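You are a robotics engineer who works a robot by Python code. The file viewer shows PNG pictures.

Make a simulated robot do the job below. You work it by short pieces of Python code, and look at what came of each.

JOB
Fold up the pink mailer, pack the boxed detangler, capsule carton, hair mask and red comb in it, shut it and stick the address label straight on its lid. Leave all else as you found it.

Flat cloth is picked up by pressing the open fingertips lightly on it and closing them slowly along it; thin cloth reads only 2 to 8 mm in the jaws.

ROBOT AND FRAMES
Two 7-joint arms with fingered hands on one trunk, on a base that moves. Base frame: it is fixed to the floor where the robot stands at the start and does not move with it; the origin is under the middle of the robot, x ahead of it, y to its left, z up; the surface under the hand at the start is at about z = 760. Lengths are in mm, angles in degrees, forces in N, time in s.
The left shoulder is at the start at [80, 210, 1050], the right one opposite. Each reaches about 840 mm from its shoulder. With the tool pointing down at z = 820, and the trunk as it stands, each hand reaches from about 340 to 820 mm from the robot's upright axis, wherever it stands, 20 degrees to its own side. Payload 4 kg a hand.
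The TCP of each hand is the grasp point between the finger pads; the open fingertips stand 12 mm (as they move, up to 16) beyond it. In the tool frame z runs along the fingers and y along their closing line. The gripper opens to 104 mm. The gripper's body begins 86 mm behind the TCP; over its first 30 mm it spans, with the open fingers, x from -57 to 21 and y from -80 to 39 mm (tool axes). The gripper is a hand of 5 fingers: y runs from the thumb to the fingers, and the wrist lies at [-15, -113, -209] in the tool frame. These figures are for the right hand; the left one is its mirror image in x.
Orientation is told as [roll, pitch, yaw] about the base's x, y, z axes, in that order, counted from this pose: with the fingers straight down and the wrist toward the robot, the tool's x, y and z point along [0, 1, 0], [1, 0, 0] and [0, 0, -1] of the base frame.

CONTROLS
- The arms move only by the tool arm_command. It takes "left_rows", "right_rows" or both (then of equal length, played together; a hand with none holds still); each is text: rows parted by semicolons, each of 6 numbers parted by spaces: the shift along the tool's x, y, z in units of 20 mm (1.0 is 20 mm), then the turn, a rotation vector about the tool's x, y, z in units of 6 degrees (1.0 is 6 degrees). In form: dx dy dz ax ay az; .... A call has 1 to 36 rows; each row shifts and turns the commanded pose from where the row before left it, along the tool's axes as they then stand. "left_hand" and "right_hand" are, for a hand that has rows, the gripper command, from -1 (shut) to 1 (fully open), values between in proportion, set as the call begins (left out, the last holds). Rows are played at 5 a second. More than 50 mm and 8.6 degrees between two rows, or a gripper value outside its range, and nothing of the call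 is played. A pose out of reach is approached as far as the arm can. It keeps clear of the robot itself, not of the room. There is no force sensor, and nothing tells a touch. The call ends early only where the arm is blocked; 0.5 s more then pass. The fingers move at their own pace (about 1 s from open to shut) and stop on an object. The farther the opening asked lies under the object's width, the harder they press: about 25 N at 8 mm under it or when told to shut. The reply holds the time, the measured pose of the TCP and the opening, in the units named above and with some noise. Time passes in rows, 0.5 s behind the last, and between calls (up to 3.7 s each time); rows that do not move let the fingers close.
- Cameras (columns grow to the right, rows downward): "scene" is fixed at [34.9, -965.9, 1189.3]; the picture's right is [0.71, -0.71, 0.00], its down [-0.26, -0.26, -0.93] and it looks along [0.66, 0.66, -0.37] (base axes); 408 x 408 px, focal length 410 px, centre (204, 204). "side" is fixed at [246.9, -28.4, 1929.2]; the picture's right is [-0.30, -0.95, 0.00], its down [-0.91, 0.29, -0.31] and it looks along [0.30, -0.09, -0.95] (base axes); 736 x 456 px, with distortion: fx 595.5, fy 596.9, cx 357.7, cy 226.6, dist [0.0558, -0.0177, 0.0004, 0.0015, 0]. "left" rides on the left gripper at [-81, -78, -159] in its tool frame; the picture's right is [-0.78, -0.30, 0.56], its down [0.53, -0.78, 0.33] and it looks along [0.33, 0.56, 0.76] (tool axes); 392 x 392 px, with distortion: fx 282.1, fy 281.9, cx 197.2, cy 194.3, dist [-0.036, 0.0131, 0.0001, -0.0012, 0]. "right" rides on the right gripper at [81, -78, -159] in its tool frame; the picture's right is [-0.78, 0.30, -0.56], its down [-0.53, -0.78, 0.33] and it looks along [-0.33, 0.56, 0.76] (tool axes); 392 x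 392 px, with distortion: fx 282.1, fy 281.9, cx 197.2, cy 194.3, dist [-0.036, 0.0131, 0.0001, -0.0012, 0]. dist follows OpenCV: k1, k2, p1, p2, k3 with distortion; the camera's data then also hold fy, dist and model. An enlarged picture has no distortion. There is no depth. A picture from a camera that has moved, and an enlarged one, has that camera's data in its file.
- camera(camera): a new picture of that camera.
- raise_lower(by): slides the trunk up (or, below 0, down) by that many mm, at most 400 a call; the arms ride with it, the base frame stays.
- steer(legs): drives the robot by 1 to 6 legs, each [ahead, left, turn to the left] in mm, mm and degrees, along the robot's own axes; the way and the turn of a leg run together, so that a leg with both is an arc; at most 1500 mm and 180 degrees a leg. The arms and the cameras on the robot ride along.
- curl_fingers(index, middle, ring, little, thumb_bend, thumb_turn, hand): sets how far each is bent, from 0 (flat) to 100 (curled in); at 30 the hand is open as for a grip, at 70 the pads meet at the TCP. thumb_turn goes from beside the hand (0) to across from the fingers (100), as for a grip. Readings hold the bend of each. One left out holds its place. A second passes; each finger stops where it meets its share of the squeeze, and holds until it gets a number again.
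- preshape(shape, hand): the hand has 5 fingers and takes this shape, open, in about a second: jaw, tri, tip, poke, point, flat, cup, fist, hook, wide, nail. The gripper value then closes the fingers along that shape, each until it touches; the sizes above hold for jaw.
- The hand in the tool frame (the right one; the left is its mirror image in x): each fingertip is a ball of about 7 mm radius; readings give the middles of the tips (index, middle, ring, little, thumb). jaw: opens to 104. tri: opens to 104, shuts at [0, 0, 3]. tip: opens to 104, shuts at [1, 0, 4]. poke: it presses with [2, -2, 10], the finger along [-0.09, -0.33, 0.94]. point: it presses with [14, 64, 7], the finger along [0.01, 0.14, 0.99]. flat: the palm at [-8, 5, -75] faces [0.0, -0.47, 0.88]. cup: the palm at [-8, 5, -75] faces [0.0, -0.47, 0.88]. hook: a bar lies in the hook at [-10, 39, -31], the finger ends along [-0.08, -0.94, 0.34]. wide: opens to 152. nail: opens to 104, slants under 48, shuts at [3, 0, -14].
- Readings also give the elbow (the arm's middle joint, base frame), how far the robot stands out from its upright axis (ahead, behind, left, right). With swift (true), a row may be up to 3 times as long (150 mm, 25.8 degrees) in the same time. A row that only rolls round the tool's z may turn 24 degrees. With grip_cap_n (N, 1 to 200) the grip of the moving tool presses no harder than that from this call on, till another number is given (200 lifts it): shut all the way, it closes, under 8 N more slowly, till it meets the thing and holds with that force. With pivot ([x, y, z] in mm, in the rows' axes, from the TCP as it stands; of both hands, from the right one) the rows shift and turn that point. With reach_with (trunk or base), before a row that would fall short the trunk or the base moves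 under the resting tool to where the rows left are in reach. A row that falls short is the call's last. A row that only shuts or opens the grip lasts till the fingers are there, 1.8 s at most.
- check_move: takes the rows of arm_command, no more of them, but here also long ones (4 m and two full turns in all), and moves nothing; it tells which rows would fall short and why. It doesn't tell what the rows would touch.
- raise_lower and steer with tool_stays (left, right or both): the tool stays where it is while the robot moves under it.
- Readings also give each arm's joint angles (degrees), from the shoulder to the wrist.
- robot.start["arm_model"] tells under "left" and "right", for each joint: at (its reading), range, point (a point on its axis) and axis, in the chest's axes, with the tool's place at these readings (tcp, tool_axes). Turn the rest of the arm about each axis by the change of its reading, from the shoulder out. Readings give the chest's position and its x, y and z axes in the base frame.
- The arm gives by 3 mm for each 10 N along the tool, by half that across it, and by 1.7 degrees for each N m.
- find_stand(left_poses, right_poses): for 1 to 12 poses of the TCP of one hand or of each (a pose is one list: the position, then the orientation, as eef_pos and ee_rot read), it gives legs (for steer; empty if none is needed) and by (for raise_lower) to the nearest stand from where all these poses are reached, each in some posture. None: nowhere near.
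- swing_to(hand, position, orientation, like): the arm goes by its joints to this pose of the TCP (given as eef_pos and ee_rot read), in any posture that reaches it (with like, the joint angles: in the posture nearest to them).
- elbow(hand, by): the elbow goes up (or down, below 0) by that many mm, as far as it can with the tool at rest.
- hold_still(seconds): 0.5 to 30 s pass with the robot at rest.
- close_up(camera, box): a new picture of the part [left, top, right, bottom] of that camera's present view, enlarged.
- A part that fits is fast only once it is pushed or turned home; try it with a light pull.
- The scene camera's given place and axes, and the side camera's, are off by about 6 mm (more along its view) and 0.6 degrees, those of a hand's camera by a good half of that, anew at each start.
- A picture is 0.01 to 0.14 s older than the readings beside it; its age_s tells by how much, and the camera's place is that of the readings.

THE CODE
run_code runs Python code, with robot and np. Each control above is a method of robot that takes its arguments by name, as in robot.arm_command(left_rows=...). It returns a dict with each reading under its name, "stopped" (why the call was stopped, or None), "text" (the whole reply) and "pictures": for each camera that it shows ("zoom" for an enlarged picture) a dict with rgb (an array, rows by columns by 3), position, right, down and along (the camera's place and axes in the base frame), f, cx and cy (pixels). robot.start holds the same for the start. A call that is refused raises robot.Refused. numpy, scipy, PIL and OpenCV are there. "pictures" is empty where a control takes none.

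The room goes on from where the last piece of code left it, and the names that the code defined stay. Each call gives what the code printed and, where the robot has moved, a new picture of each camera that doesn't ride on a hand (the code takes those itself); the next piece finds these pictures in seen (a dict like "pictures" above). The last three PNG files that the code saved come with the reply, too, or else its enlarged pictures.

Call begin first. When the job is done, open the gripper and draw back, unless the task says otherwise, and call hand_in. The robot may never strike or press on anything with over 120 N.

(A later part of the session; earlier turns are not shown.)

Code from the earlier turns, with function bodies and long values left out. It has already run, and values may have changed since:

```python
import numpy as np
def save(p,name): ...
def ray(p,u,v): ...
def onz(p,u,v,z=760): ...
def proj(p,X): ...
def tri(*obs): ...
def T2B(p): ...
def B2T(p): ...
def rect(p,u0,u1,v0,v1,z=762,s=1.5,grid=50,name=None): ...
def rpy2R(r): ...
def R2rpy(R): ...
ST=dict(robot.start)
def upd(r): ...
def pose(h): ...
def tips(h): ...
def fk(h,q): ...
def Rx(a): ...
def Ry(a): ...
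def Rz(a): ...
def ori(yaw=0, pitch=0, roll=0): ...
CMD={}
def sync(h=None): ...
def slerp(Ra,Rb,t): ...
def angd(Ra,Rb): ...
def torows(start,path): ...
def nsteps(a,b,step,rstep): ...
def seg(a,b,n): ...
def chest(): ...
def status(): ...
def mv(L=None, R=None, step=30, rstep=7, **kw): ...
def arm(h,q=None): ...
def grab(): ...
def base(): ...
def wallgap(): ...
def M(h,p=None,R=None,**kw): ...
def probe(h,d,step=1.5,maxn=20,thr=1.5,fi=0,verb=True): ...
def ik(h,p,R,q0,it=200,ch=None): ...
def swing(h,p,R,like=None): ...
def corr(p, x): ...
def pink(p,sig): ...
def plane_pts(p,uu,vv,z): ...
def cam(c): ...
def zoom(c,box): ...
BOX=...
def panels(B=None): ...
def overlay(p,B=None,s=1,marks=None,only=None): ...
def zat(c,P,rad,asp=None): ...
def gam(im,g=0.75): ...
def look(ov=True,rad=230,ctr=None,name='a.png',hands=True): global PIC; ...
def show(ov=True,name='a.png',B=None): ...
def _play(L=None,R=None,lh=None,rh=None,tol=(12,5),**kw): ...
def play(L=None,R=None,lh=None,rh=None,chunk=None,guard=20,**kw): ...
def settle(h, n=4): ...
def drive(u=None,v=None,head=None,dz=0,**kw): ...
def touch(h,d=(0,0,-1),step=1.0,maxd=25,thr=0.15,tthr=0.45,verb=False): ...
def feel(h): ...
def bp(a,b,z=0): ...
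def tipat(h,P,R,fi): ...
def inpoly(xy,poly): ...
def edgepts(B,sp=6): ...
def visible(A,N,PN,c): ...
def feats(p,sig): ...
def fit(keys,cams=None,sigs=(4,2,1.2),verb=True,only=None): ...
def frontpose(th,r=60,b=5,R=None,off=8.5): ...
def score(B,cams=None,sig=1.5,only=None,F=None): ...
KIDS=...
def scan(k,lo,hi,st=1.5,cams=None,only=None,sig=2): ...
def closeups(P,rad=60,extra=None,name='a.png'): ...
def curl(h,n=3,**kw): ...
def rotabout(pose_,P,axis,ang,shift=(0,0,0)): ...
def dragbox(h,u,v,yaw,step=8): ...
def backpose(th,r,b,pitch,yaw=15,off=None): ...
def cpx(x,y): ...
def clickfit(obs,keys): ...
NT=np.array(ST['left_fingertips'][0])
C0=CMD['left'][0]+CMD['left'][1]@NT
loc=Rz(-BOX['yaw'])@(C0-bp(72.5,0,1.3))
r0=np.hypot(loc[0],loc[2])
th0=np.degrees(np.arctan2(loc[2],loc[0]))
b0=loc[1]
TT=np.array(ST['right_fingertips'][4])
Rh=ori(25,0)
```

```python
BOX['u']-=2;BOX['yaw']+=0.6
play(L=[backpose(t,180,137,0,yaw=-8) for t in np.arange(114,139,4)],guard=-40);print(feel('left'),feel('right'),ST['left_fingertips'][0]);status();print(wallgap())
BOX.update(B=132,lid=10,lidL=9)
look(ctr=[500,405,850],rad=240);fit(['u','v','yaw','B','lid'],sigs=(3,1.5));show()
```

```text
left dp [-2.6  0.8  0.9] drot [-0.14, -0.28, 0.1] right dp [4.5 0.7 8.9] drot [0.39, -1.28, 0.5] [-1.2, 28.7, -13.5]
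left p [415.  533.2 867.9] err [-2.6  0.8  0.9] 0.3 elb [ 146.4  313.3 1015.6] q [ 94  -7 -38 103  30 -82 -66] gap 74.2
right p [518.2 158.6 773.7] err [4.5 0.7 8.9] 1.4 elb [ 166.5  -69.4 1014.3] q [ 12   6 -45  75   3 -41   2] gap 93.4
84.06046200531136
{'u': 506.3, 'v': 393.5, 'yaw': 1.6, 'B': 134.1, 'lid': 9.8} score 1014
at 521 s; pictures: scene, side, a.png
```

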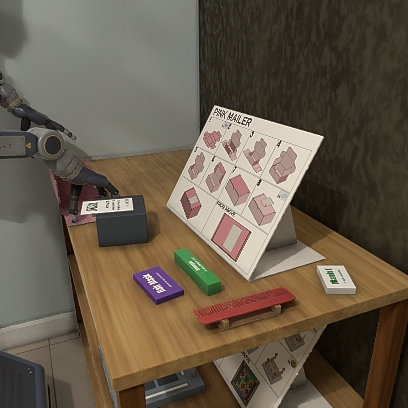

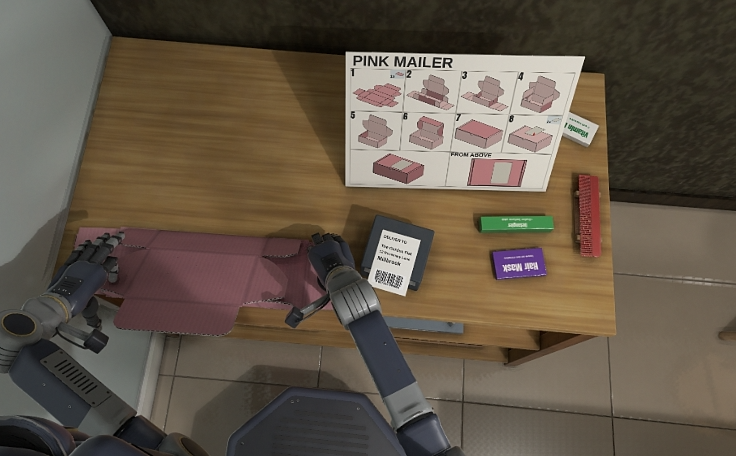

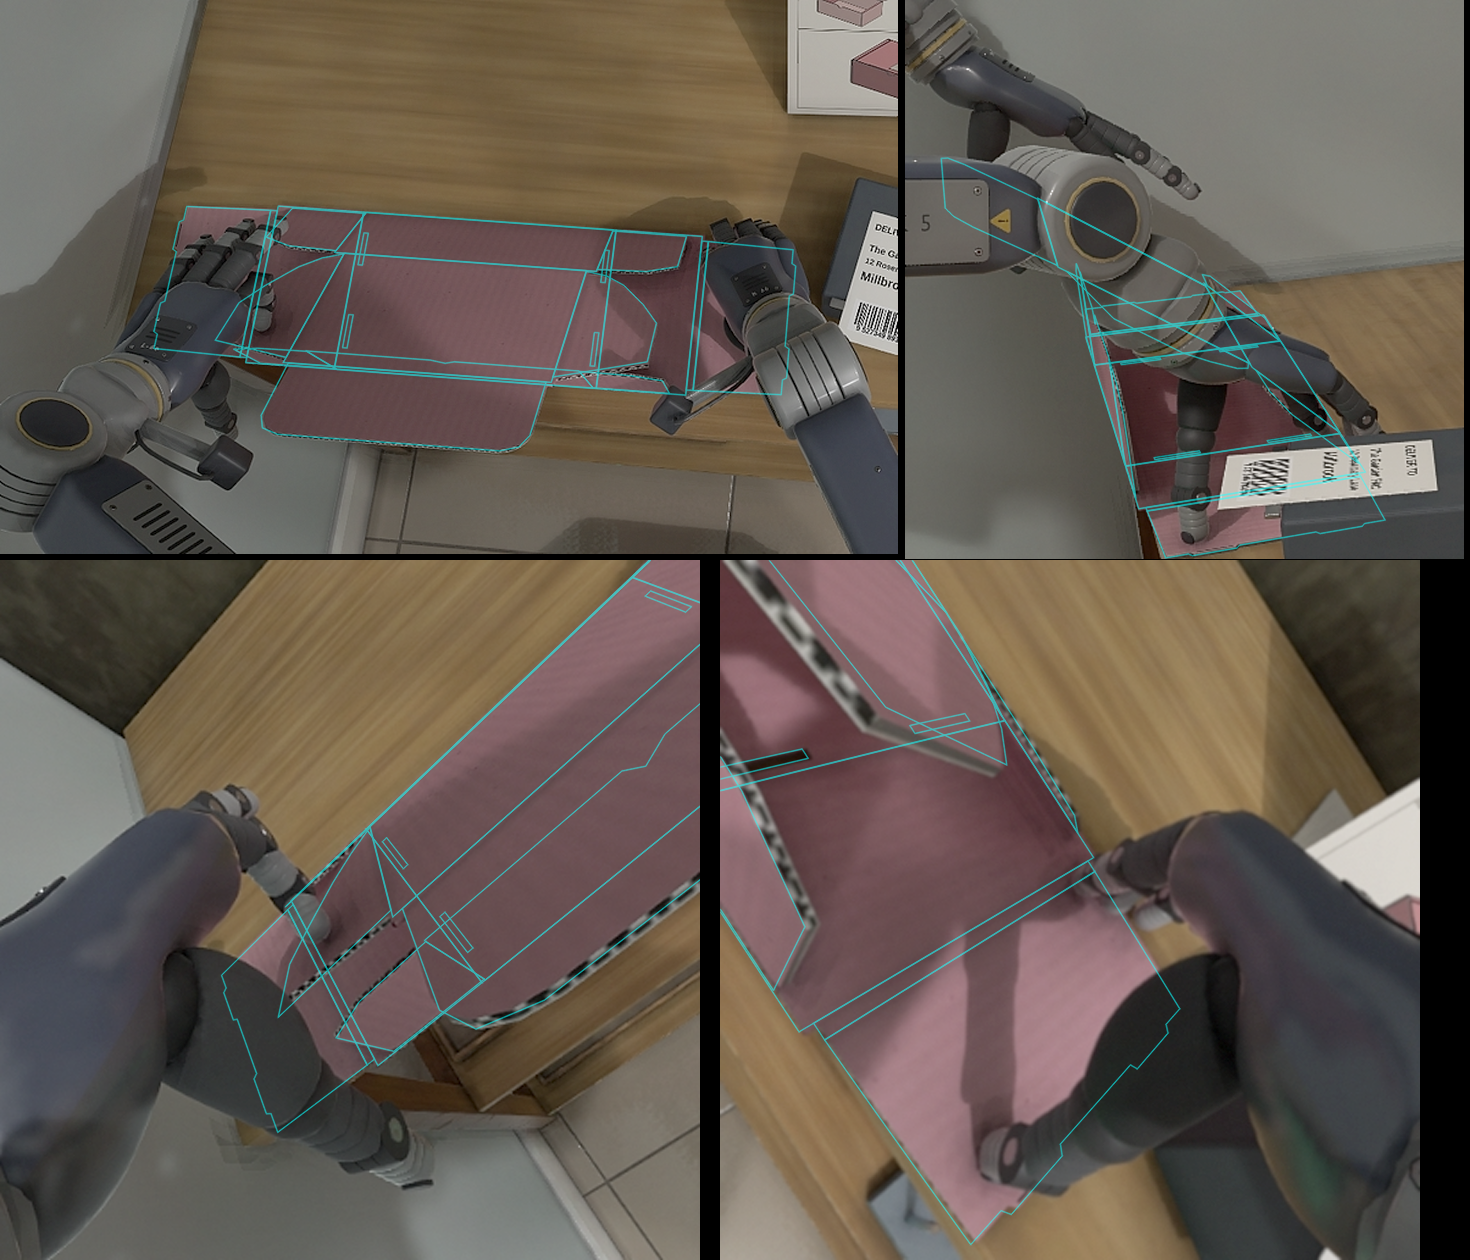

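```python
play(L=[backpose(t,180,137,0,yaw=-8) for t in np.arange(134,79,-4)],guard=-40)
mv(L=(CMD['left'][0]+[5,25,70],None),step=15)
BOX.update(B=90,lid=2,lidL=0)
look(ctr=[540,405,880],rad=250);show()
status()
```

```text
left p [575.  564.4 995.7] err [-2.3  1.3  0.9] 0.3 elb [ 212.5  517.2 1057.8] q [ 64  35 -39  89  40 -82 -25] gap 73.5
right p [517.8 158.8 773.6] err [4.1 1.  8.8] 1.3 elb [ 165.4  -70.4 1012.8] q [ 12   6 -45  76   3 -41   2] gap 92.3
at 530 s; pictures: scene, side, a.png
```

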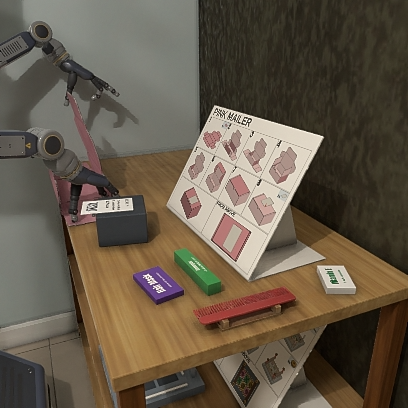

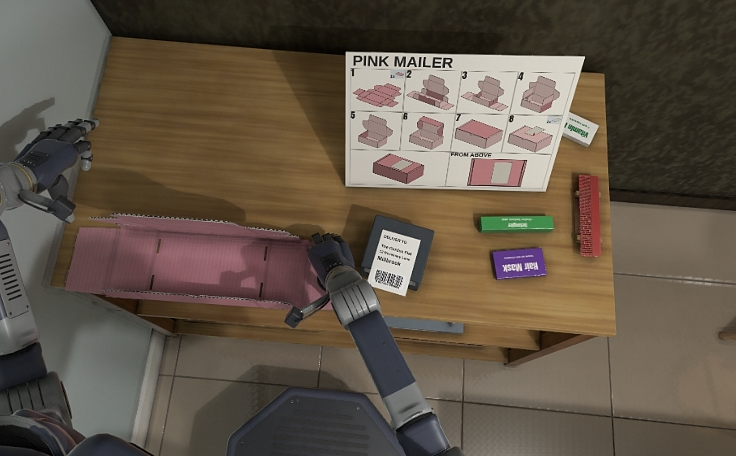

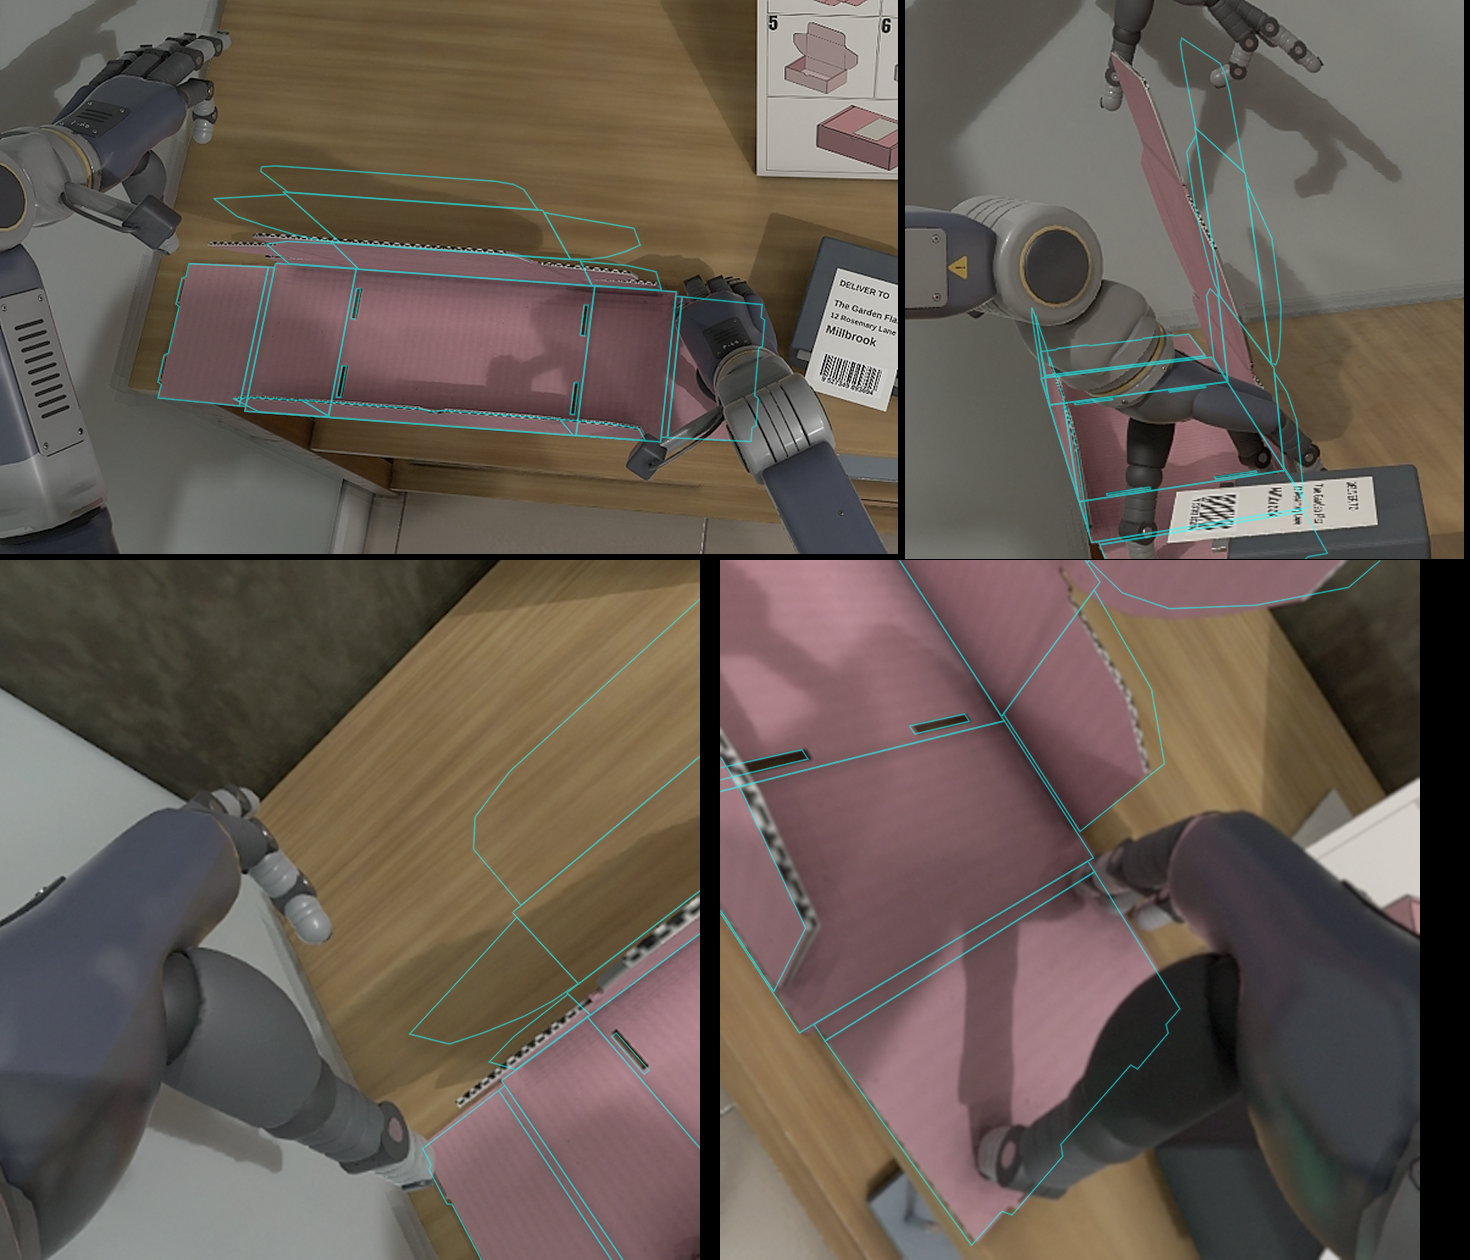

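```python
BOX.update(B=97,lid=5)
clickfit([((208,243),'lidL',5),((1115,52),'tuck',4),((461,1103),'lidL',5),((1146,772),'BR',2)],['B','lid'])
TT=np.array(ST['left_fingertips'][4]);Rh=ori(-8,0)
mv(L=tipat('left',bp(15,135,232),Rh,TT));mv(L=tipat('left',bp(15,135,185),Rh,TT),step=15)
mv(L=tipat('left',bp(100,135,178),Rh,TT),step=10);print(feel('left'))
look(ctr=[540,405,880],rad=250,ov=False,name='b.png')
mv(L=tipat('left',bp(30,135,185),Rh,TT),step=10)
BOX.update(B=88,lid=-2)
look(ctr=[540,405,880],rad=250);fit(['B','lid'],sigs=(4,2),only=KIDS['B']);show()
```

```text
{'B': 103.1, 'lid': -1.7} [-1, -2, -2, -1, -3, 1, -2, 1]
left dp [-1.8  1.1  1. ] drot [-0.2, 0.03, -0.1]
{'B': 90.9, 'lid': -5.5} score 585
at 544 s; pictures: scene, side, b.png, a.png
```

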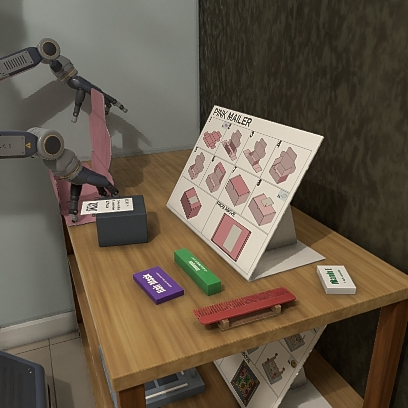

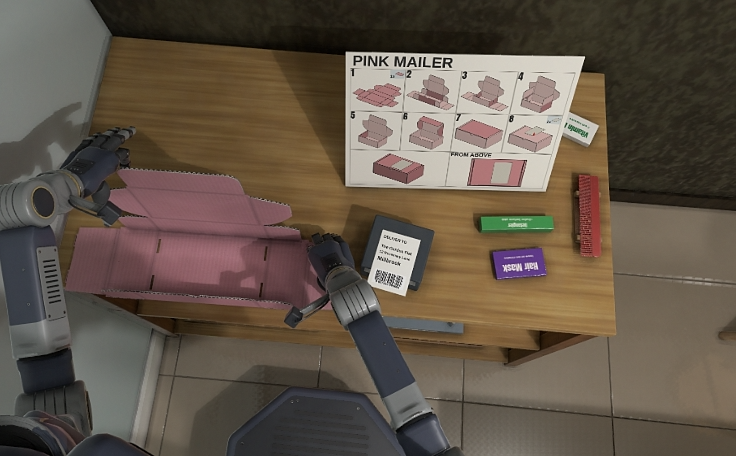

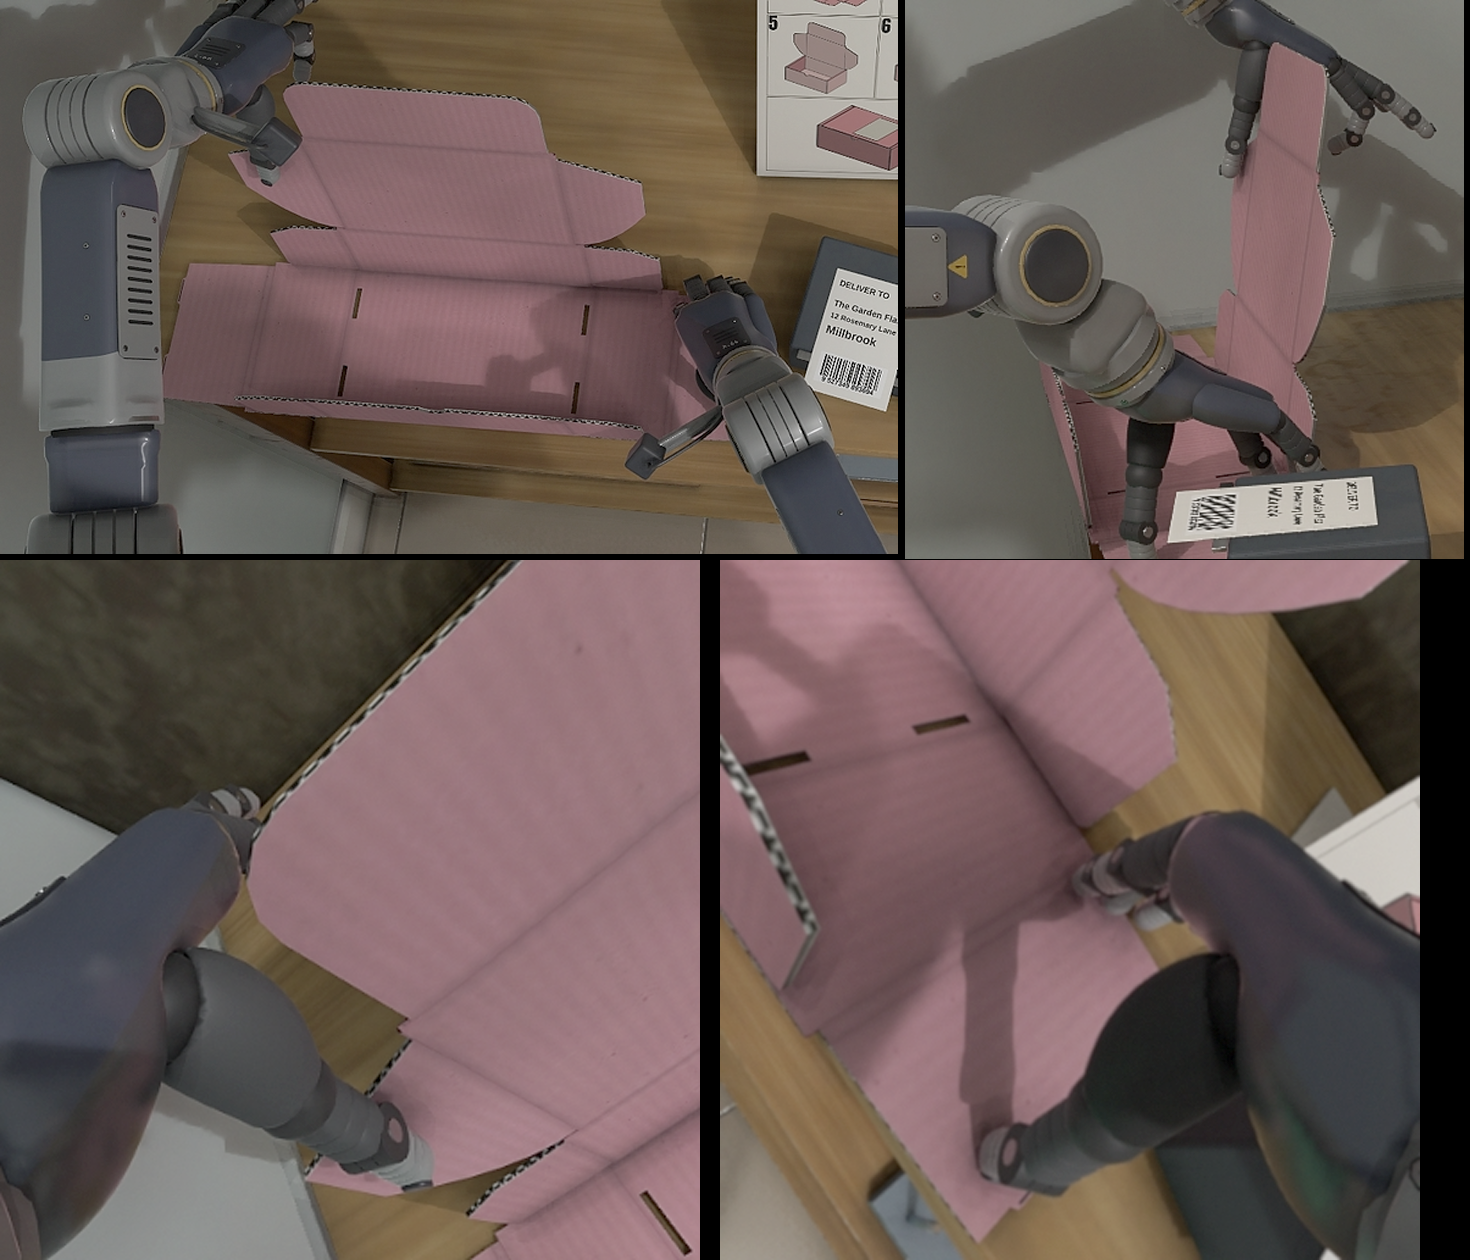

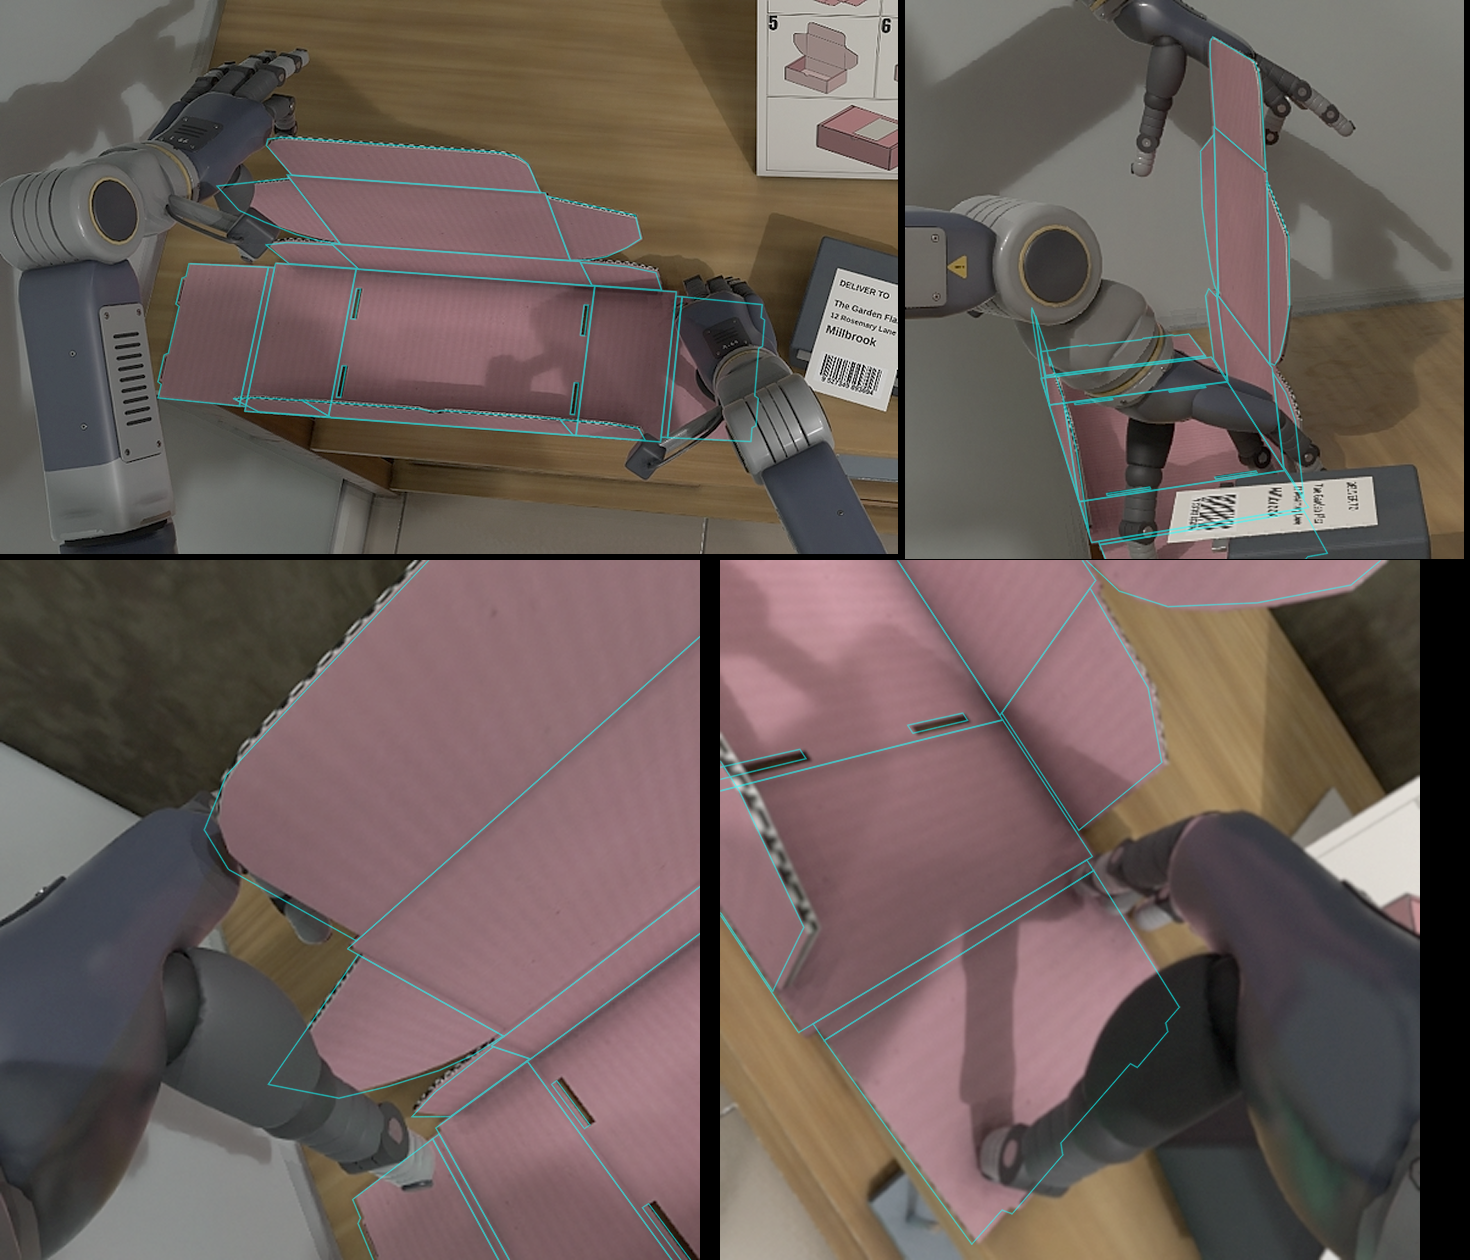

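```python
mv(L=(CMD['left'][0]+[0,15,70],None),step=15);mv(L=(CMD['left'][0]+[-130,0,0],None))
mv(R=(CMD['right'][0]+[0,0,15],None),step=5);mv(R=(CMD['right'][0]+[0,-10,125],None))
upd(robot.preshape(shape='jaw',hand='left'));curl('left',n=3,index=70,middle=70,ring=70,little=70,thumb_bend=30,thumb_turn=100)
TM=np.array(ST['left_fingertips'][1]);Rh=ori(0,0)
look(ctr=[520,405,860],rad=250);fit(['u','v','yaw','B','lid','F'],sigs=(2,1.2))
mv(L=tipat('left',bp(-48,-8,200),Rh,TM));mv(L=tipat('left',bp(-48,-8,19),Rh,TM),step=20);status()
mv(L=(CMD['left'][0]+[-42,0,0],None),step=5);mv(L=(CMD['left'][0]+[14,0,0],None),step=7)
BOX['u']-=25
look(ctr=[520,405,840],rad=250);fit(['u','v','yaw'],sigs=(5,3));fit(['u','v','yaw','B','lid','F'],sigs=(2,1.2));show()
```

```text
left [70.0, 70.0, 70.0, 66.0, 34.0, 98.0] [[-5.9, 7.1, 3.8], [11.3, 7.4, 5.1], [26.3, 7.0, -0.4], [44.2, 12.7, -9.8], [0.3, -58.6, 2.5]]
{'u': 506.3, 'v': 391.3, 'yaw': 1.4, 'B': 89.2, 'lid': -2.0, 'F': 88.3} score 1602
left p [449.1 371.5 785.3] err [-2.   0.7  0.9] 0.2 elb [  78.   239.3 1055.4] q [ 64 -26 -34  97  10 -45 -42] gap 51.2
right p [512.5 147.8 906. ] err [-1.3 -0.1  1.2] 0.2 elb [ 176.7  -72.2 1014.9] q [ 12   8 -42 100   5 -68   1] gap 103.1
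{'u': 476.4, 'v': 386.7, 'yaw': 0.2} score 1540
{'u': 478.9, 'v': 389.6, 'yaw': -0.7, 'B': 91.5, 'lid': -2.6, 'F': 87.2} score 1347
at 567 s; pictures: scene, side, a.png
```

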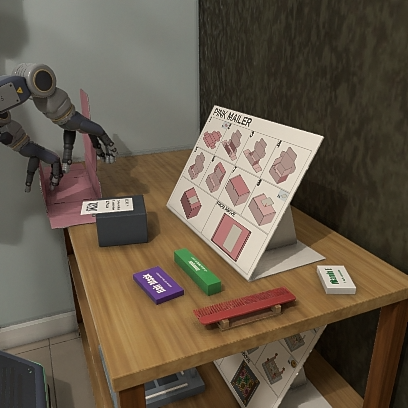

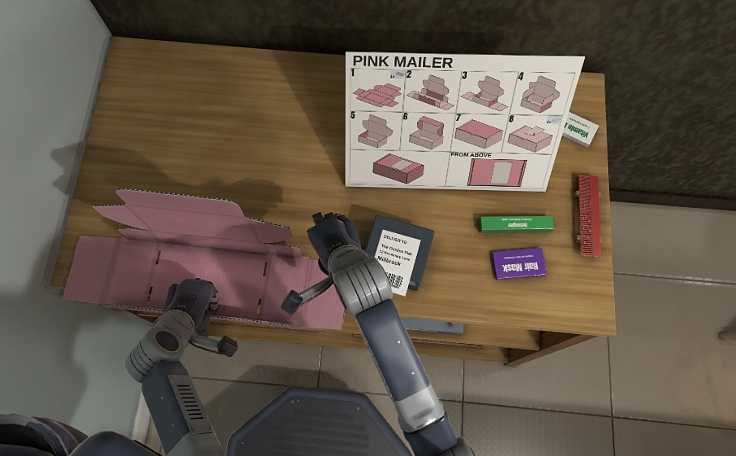

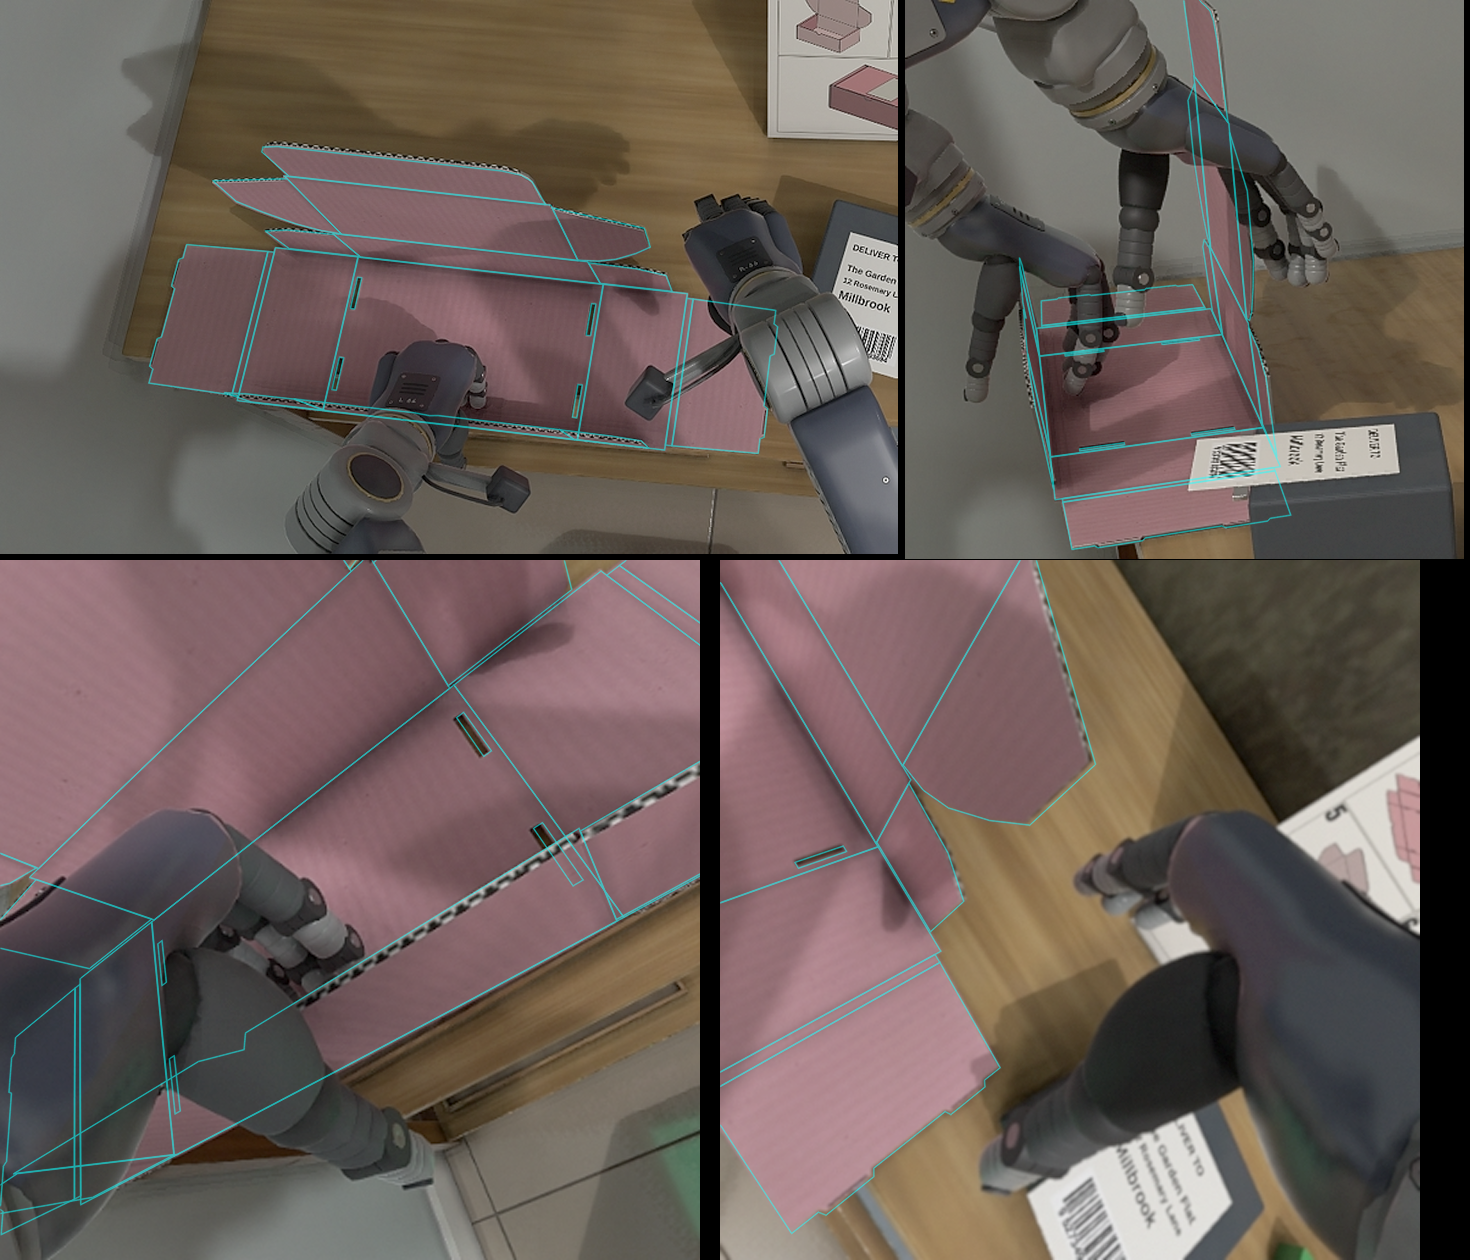

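```python
BOX.update(u=478,v=388,yaw=-0.4);fit(['u','v','yaw'],sigs=(2,1.2),only=['R','L','R3','L3','slotL0','slotL1','slotR0','slotR1','base'])
mv(L=(CMD['left'][0]+[0,0,85],None))
upd(robot.preshape(shape='jaw',hand='left'))
mv(L=(bp(-10,62,112),ori(-35,0)),lh=0.3);M('left');curl('left',n=2,little=88)
mv(L=(bp(7,65,105),None));mv(L=(bp(7,65,30),None));print(settle('left'));mv(L=(bp(7,65,7),None),step=5);print(feel('left'),tips('left')-bp(0,0,0),wallgap())
upd(robot.preshape(shape='point',hand='right'));curl('right',n=3,index=0)
PT={'right':np.array(ST['right_fingertips'][0])}
def earpose(h,which,psi,r=52,z=50,yaw=65,pitch=-20,off=8.5):
    sb=1 if which[1]=='L' else -1;sa=-1 if which[0]=='F' else 1;t=np.radians(psi)
    d=np.array([-sa*np.sin(t),sb*np.cos(t)]);n=np.array([sa*np.cos(t),sb*np.sin(t)])
    q=np.array([72.5*sa,113*sb])+r*d+off*n
    return tipat(h,bp(q[0],q[1],z),ori(BOX['yaw']-sb*yaw,pitch),PT[h])
mv(R=earpose('right','FR',-12,z=120,yaw=60));status();print(settle('right'))
mv(R=earpose('right','FR',-12,yaw=60),step=15)
play(R=[earpose('right','FR',t,yaw=60) for t in range(-6,91,6)]);print(feel('right'))
BOX['FR']=88
look(rad=200,ctr=[480,340,820]);show()
```

```text
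{'u': 478.8, 'v': 389.6, 'yaw': -0.6} score 588
left [44.0, 44.0, 44.0, 76.0, 45.0, 99.0] [[-6.4, 40.6, 4.0], [11.5, 40.6, 3.7], [28.1, 42.6, -0.5], [35.3, -5.4, -18.2], [-0.5, -42.2, 2.6]]
[-1.9  0.5  1.3]
left dp [ 2.  -0.4  8.2] drot [0.19, -0.25, 0.1] [[ 39.5  36.1  11.3]
 [ 47.3  50.4  12.2]
 [ 60.2  63.7  15. ]
 [ 16.2  99.6  60.2]
 [-25.2  88.2  12.5]] 117.53374613809581
right [0.0, 100.0, 100.0, 100.0, 99.0, 87.0] [[12.5, 98.5, -27.0], [-10.7, -7.1, -57.7], [-25.3, -10.2, -63.0], [-37.2, -9.7, -66.4], [18.0, 30.8, -27.1]]
left p [488.4 454.1 775.5] err [ 1.9 -0.4  8.2] 0.4 elb [ 146.   380.1 1015.6] q [ 65   4 -35  77  39 -68 -77] gap 68.3
right p [342.2 132.4 888.3] err [-2.1 -2.1 -0.3] 0.7 elb [ 101.   -57.2 1018. ] q [  9  -7 -44 112   2 -91 -25] gap 51.4
[-1.  -1.1  0.2]
right dp [ 0.7 -0.5 -0.6] drot [0.1, 0.16, -0.14]
at 595 s; pictures: scene, side, a.png
```

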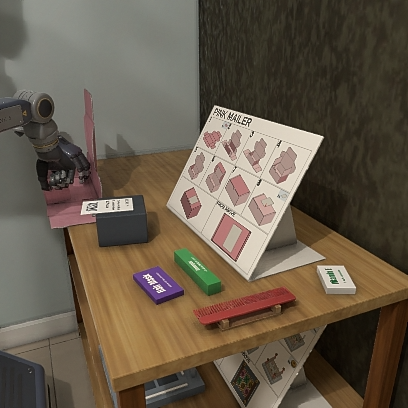

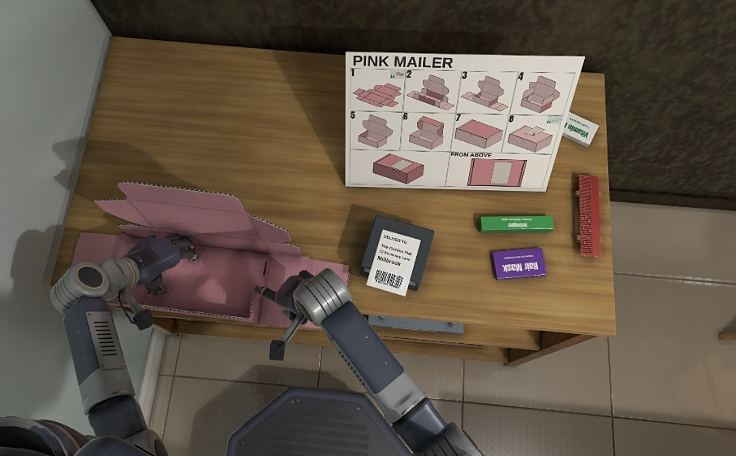

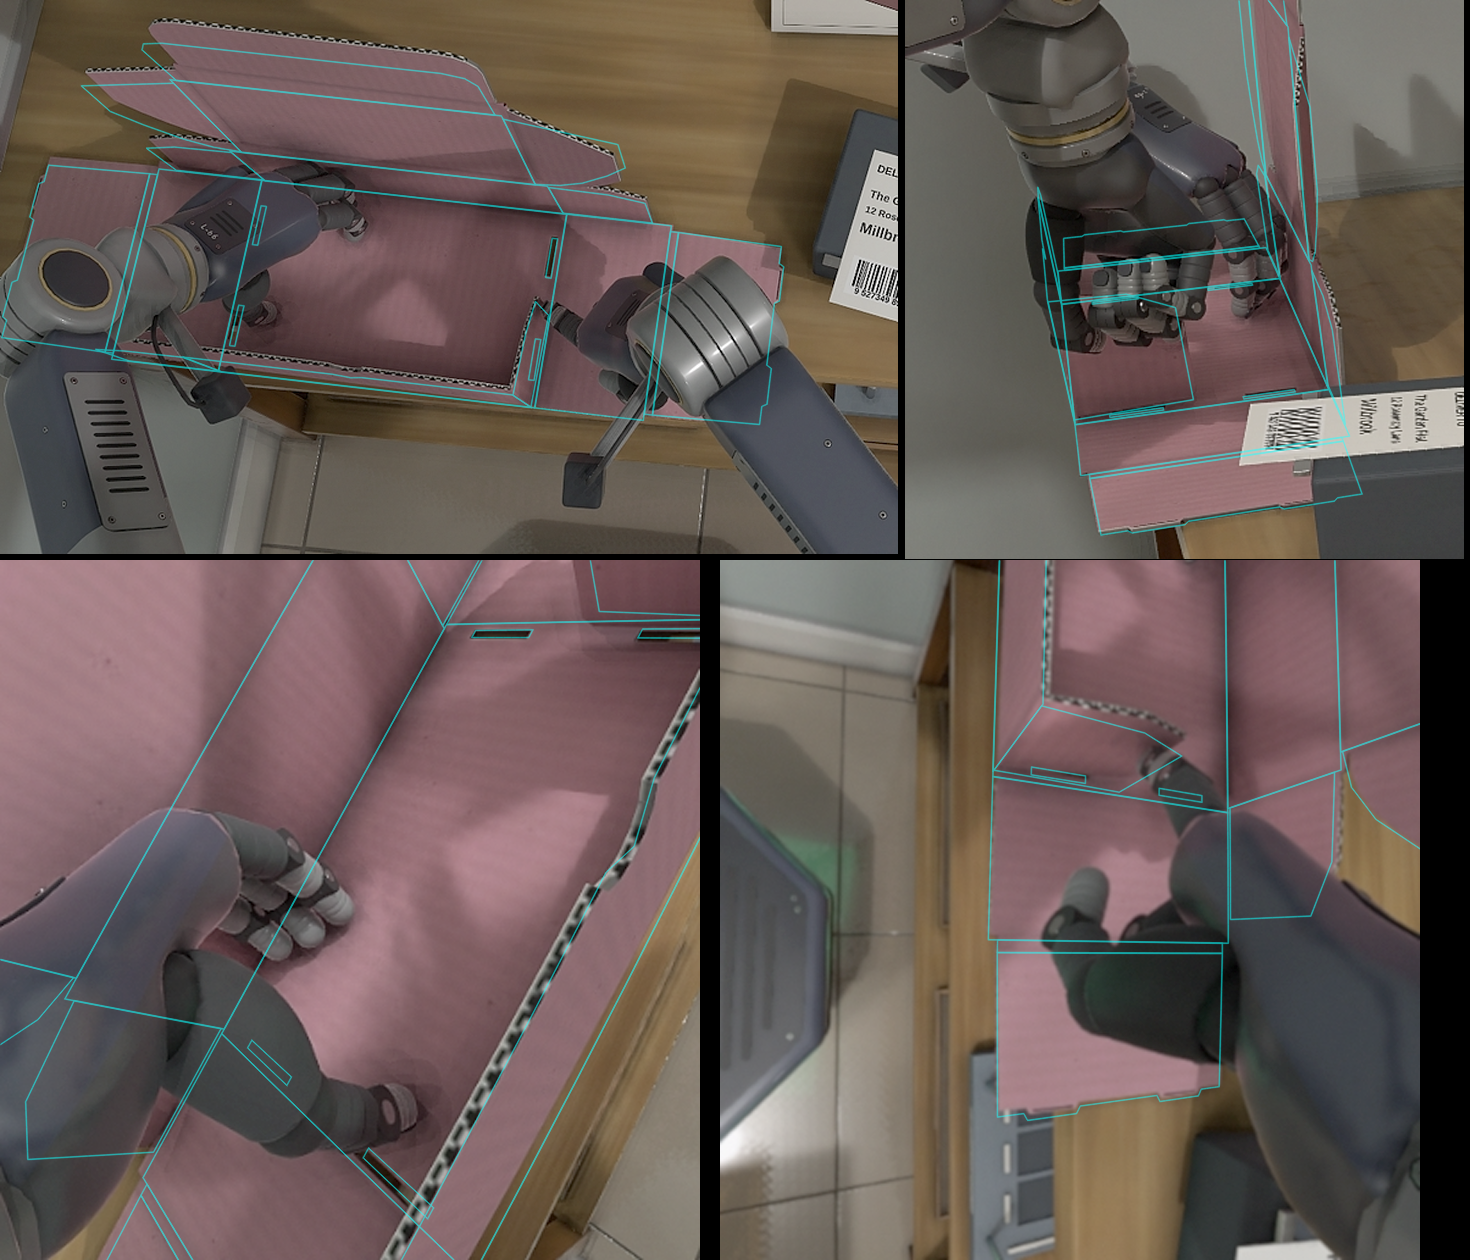

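```python
scan('FR',80,110,cams=['side','right','left'])
play(R=[earpose('right','FR',t,yaw=60) for t in range(96,131,5)]);print(feel('right'))
look(rad=200,ctr=[480,340,820],name='b.png');scan('FR',110,150,cams=['side','right','left']);show(name='b.png')
play(R=[earpose('right','FR',t,yaw=60) for t in range(120,59,-10)])
BOX.update(B=85,lidR=15)
look(rad=200,ctr=[480,340,820]);scan('FR',70,115,cams=['side','right','left']);fit(['B','lid','lidR','F','FR'],sigs=(3,1.5));show()
```

```text
FR [(95.0, 53), (89.0, 49)]
right dp [ 0.3 -0.3  0.9] drot [0.1, 0.16, -0.24]
FR [(119.0, 52), (113.0, 52), (128.0, 49)]
FR [(91.0, 38), (85.0, 38), (98.5, 35)]
{'B': 87.1, 'lid': 0.2, 'lidR': 14.8, 'F': 88.8, 'FR': 85.8} score 1063
at 600 s; pictures: scene, side, b.png, a.png
```

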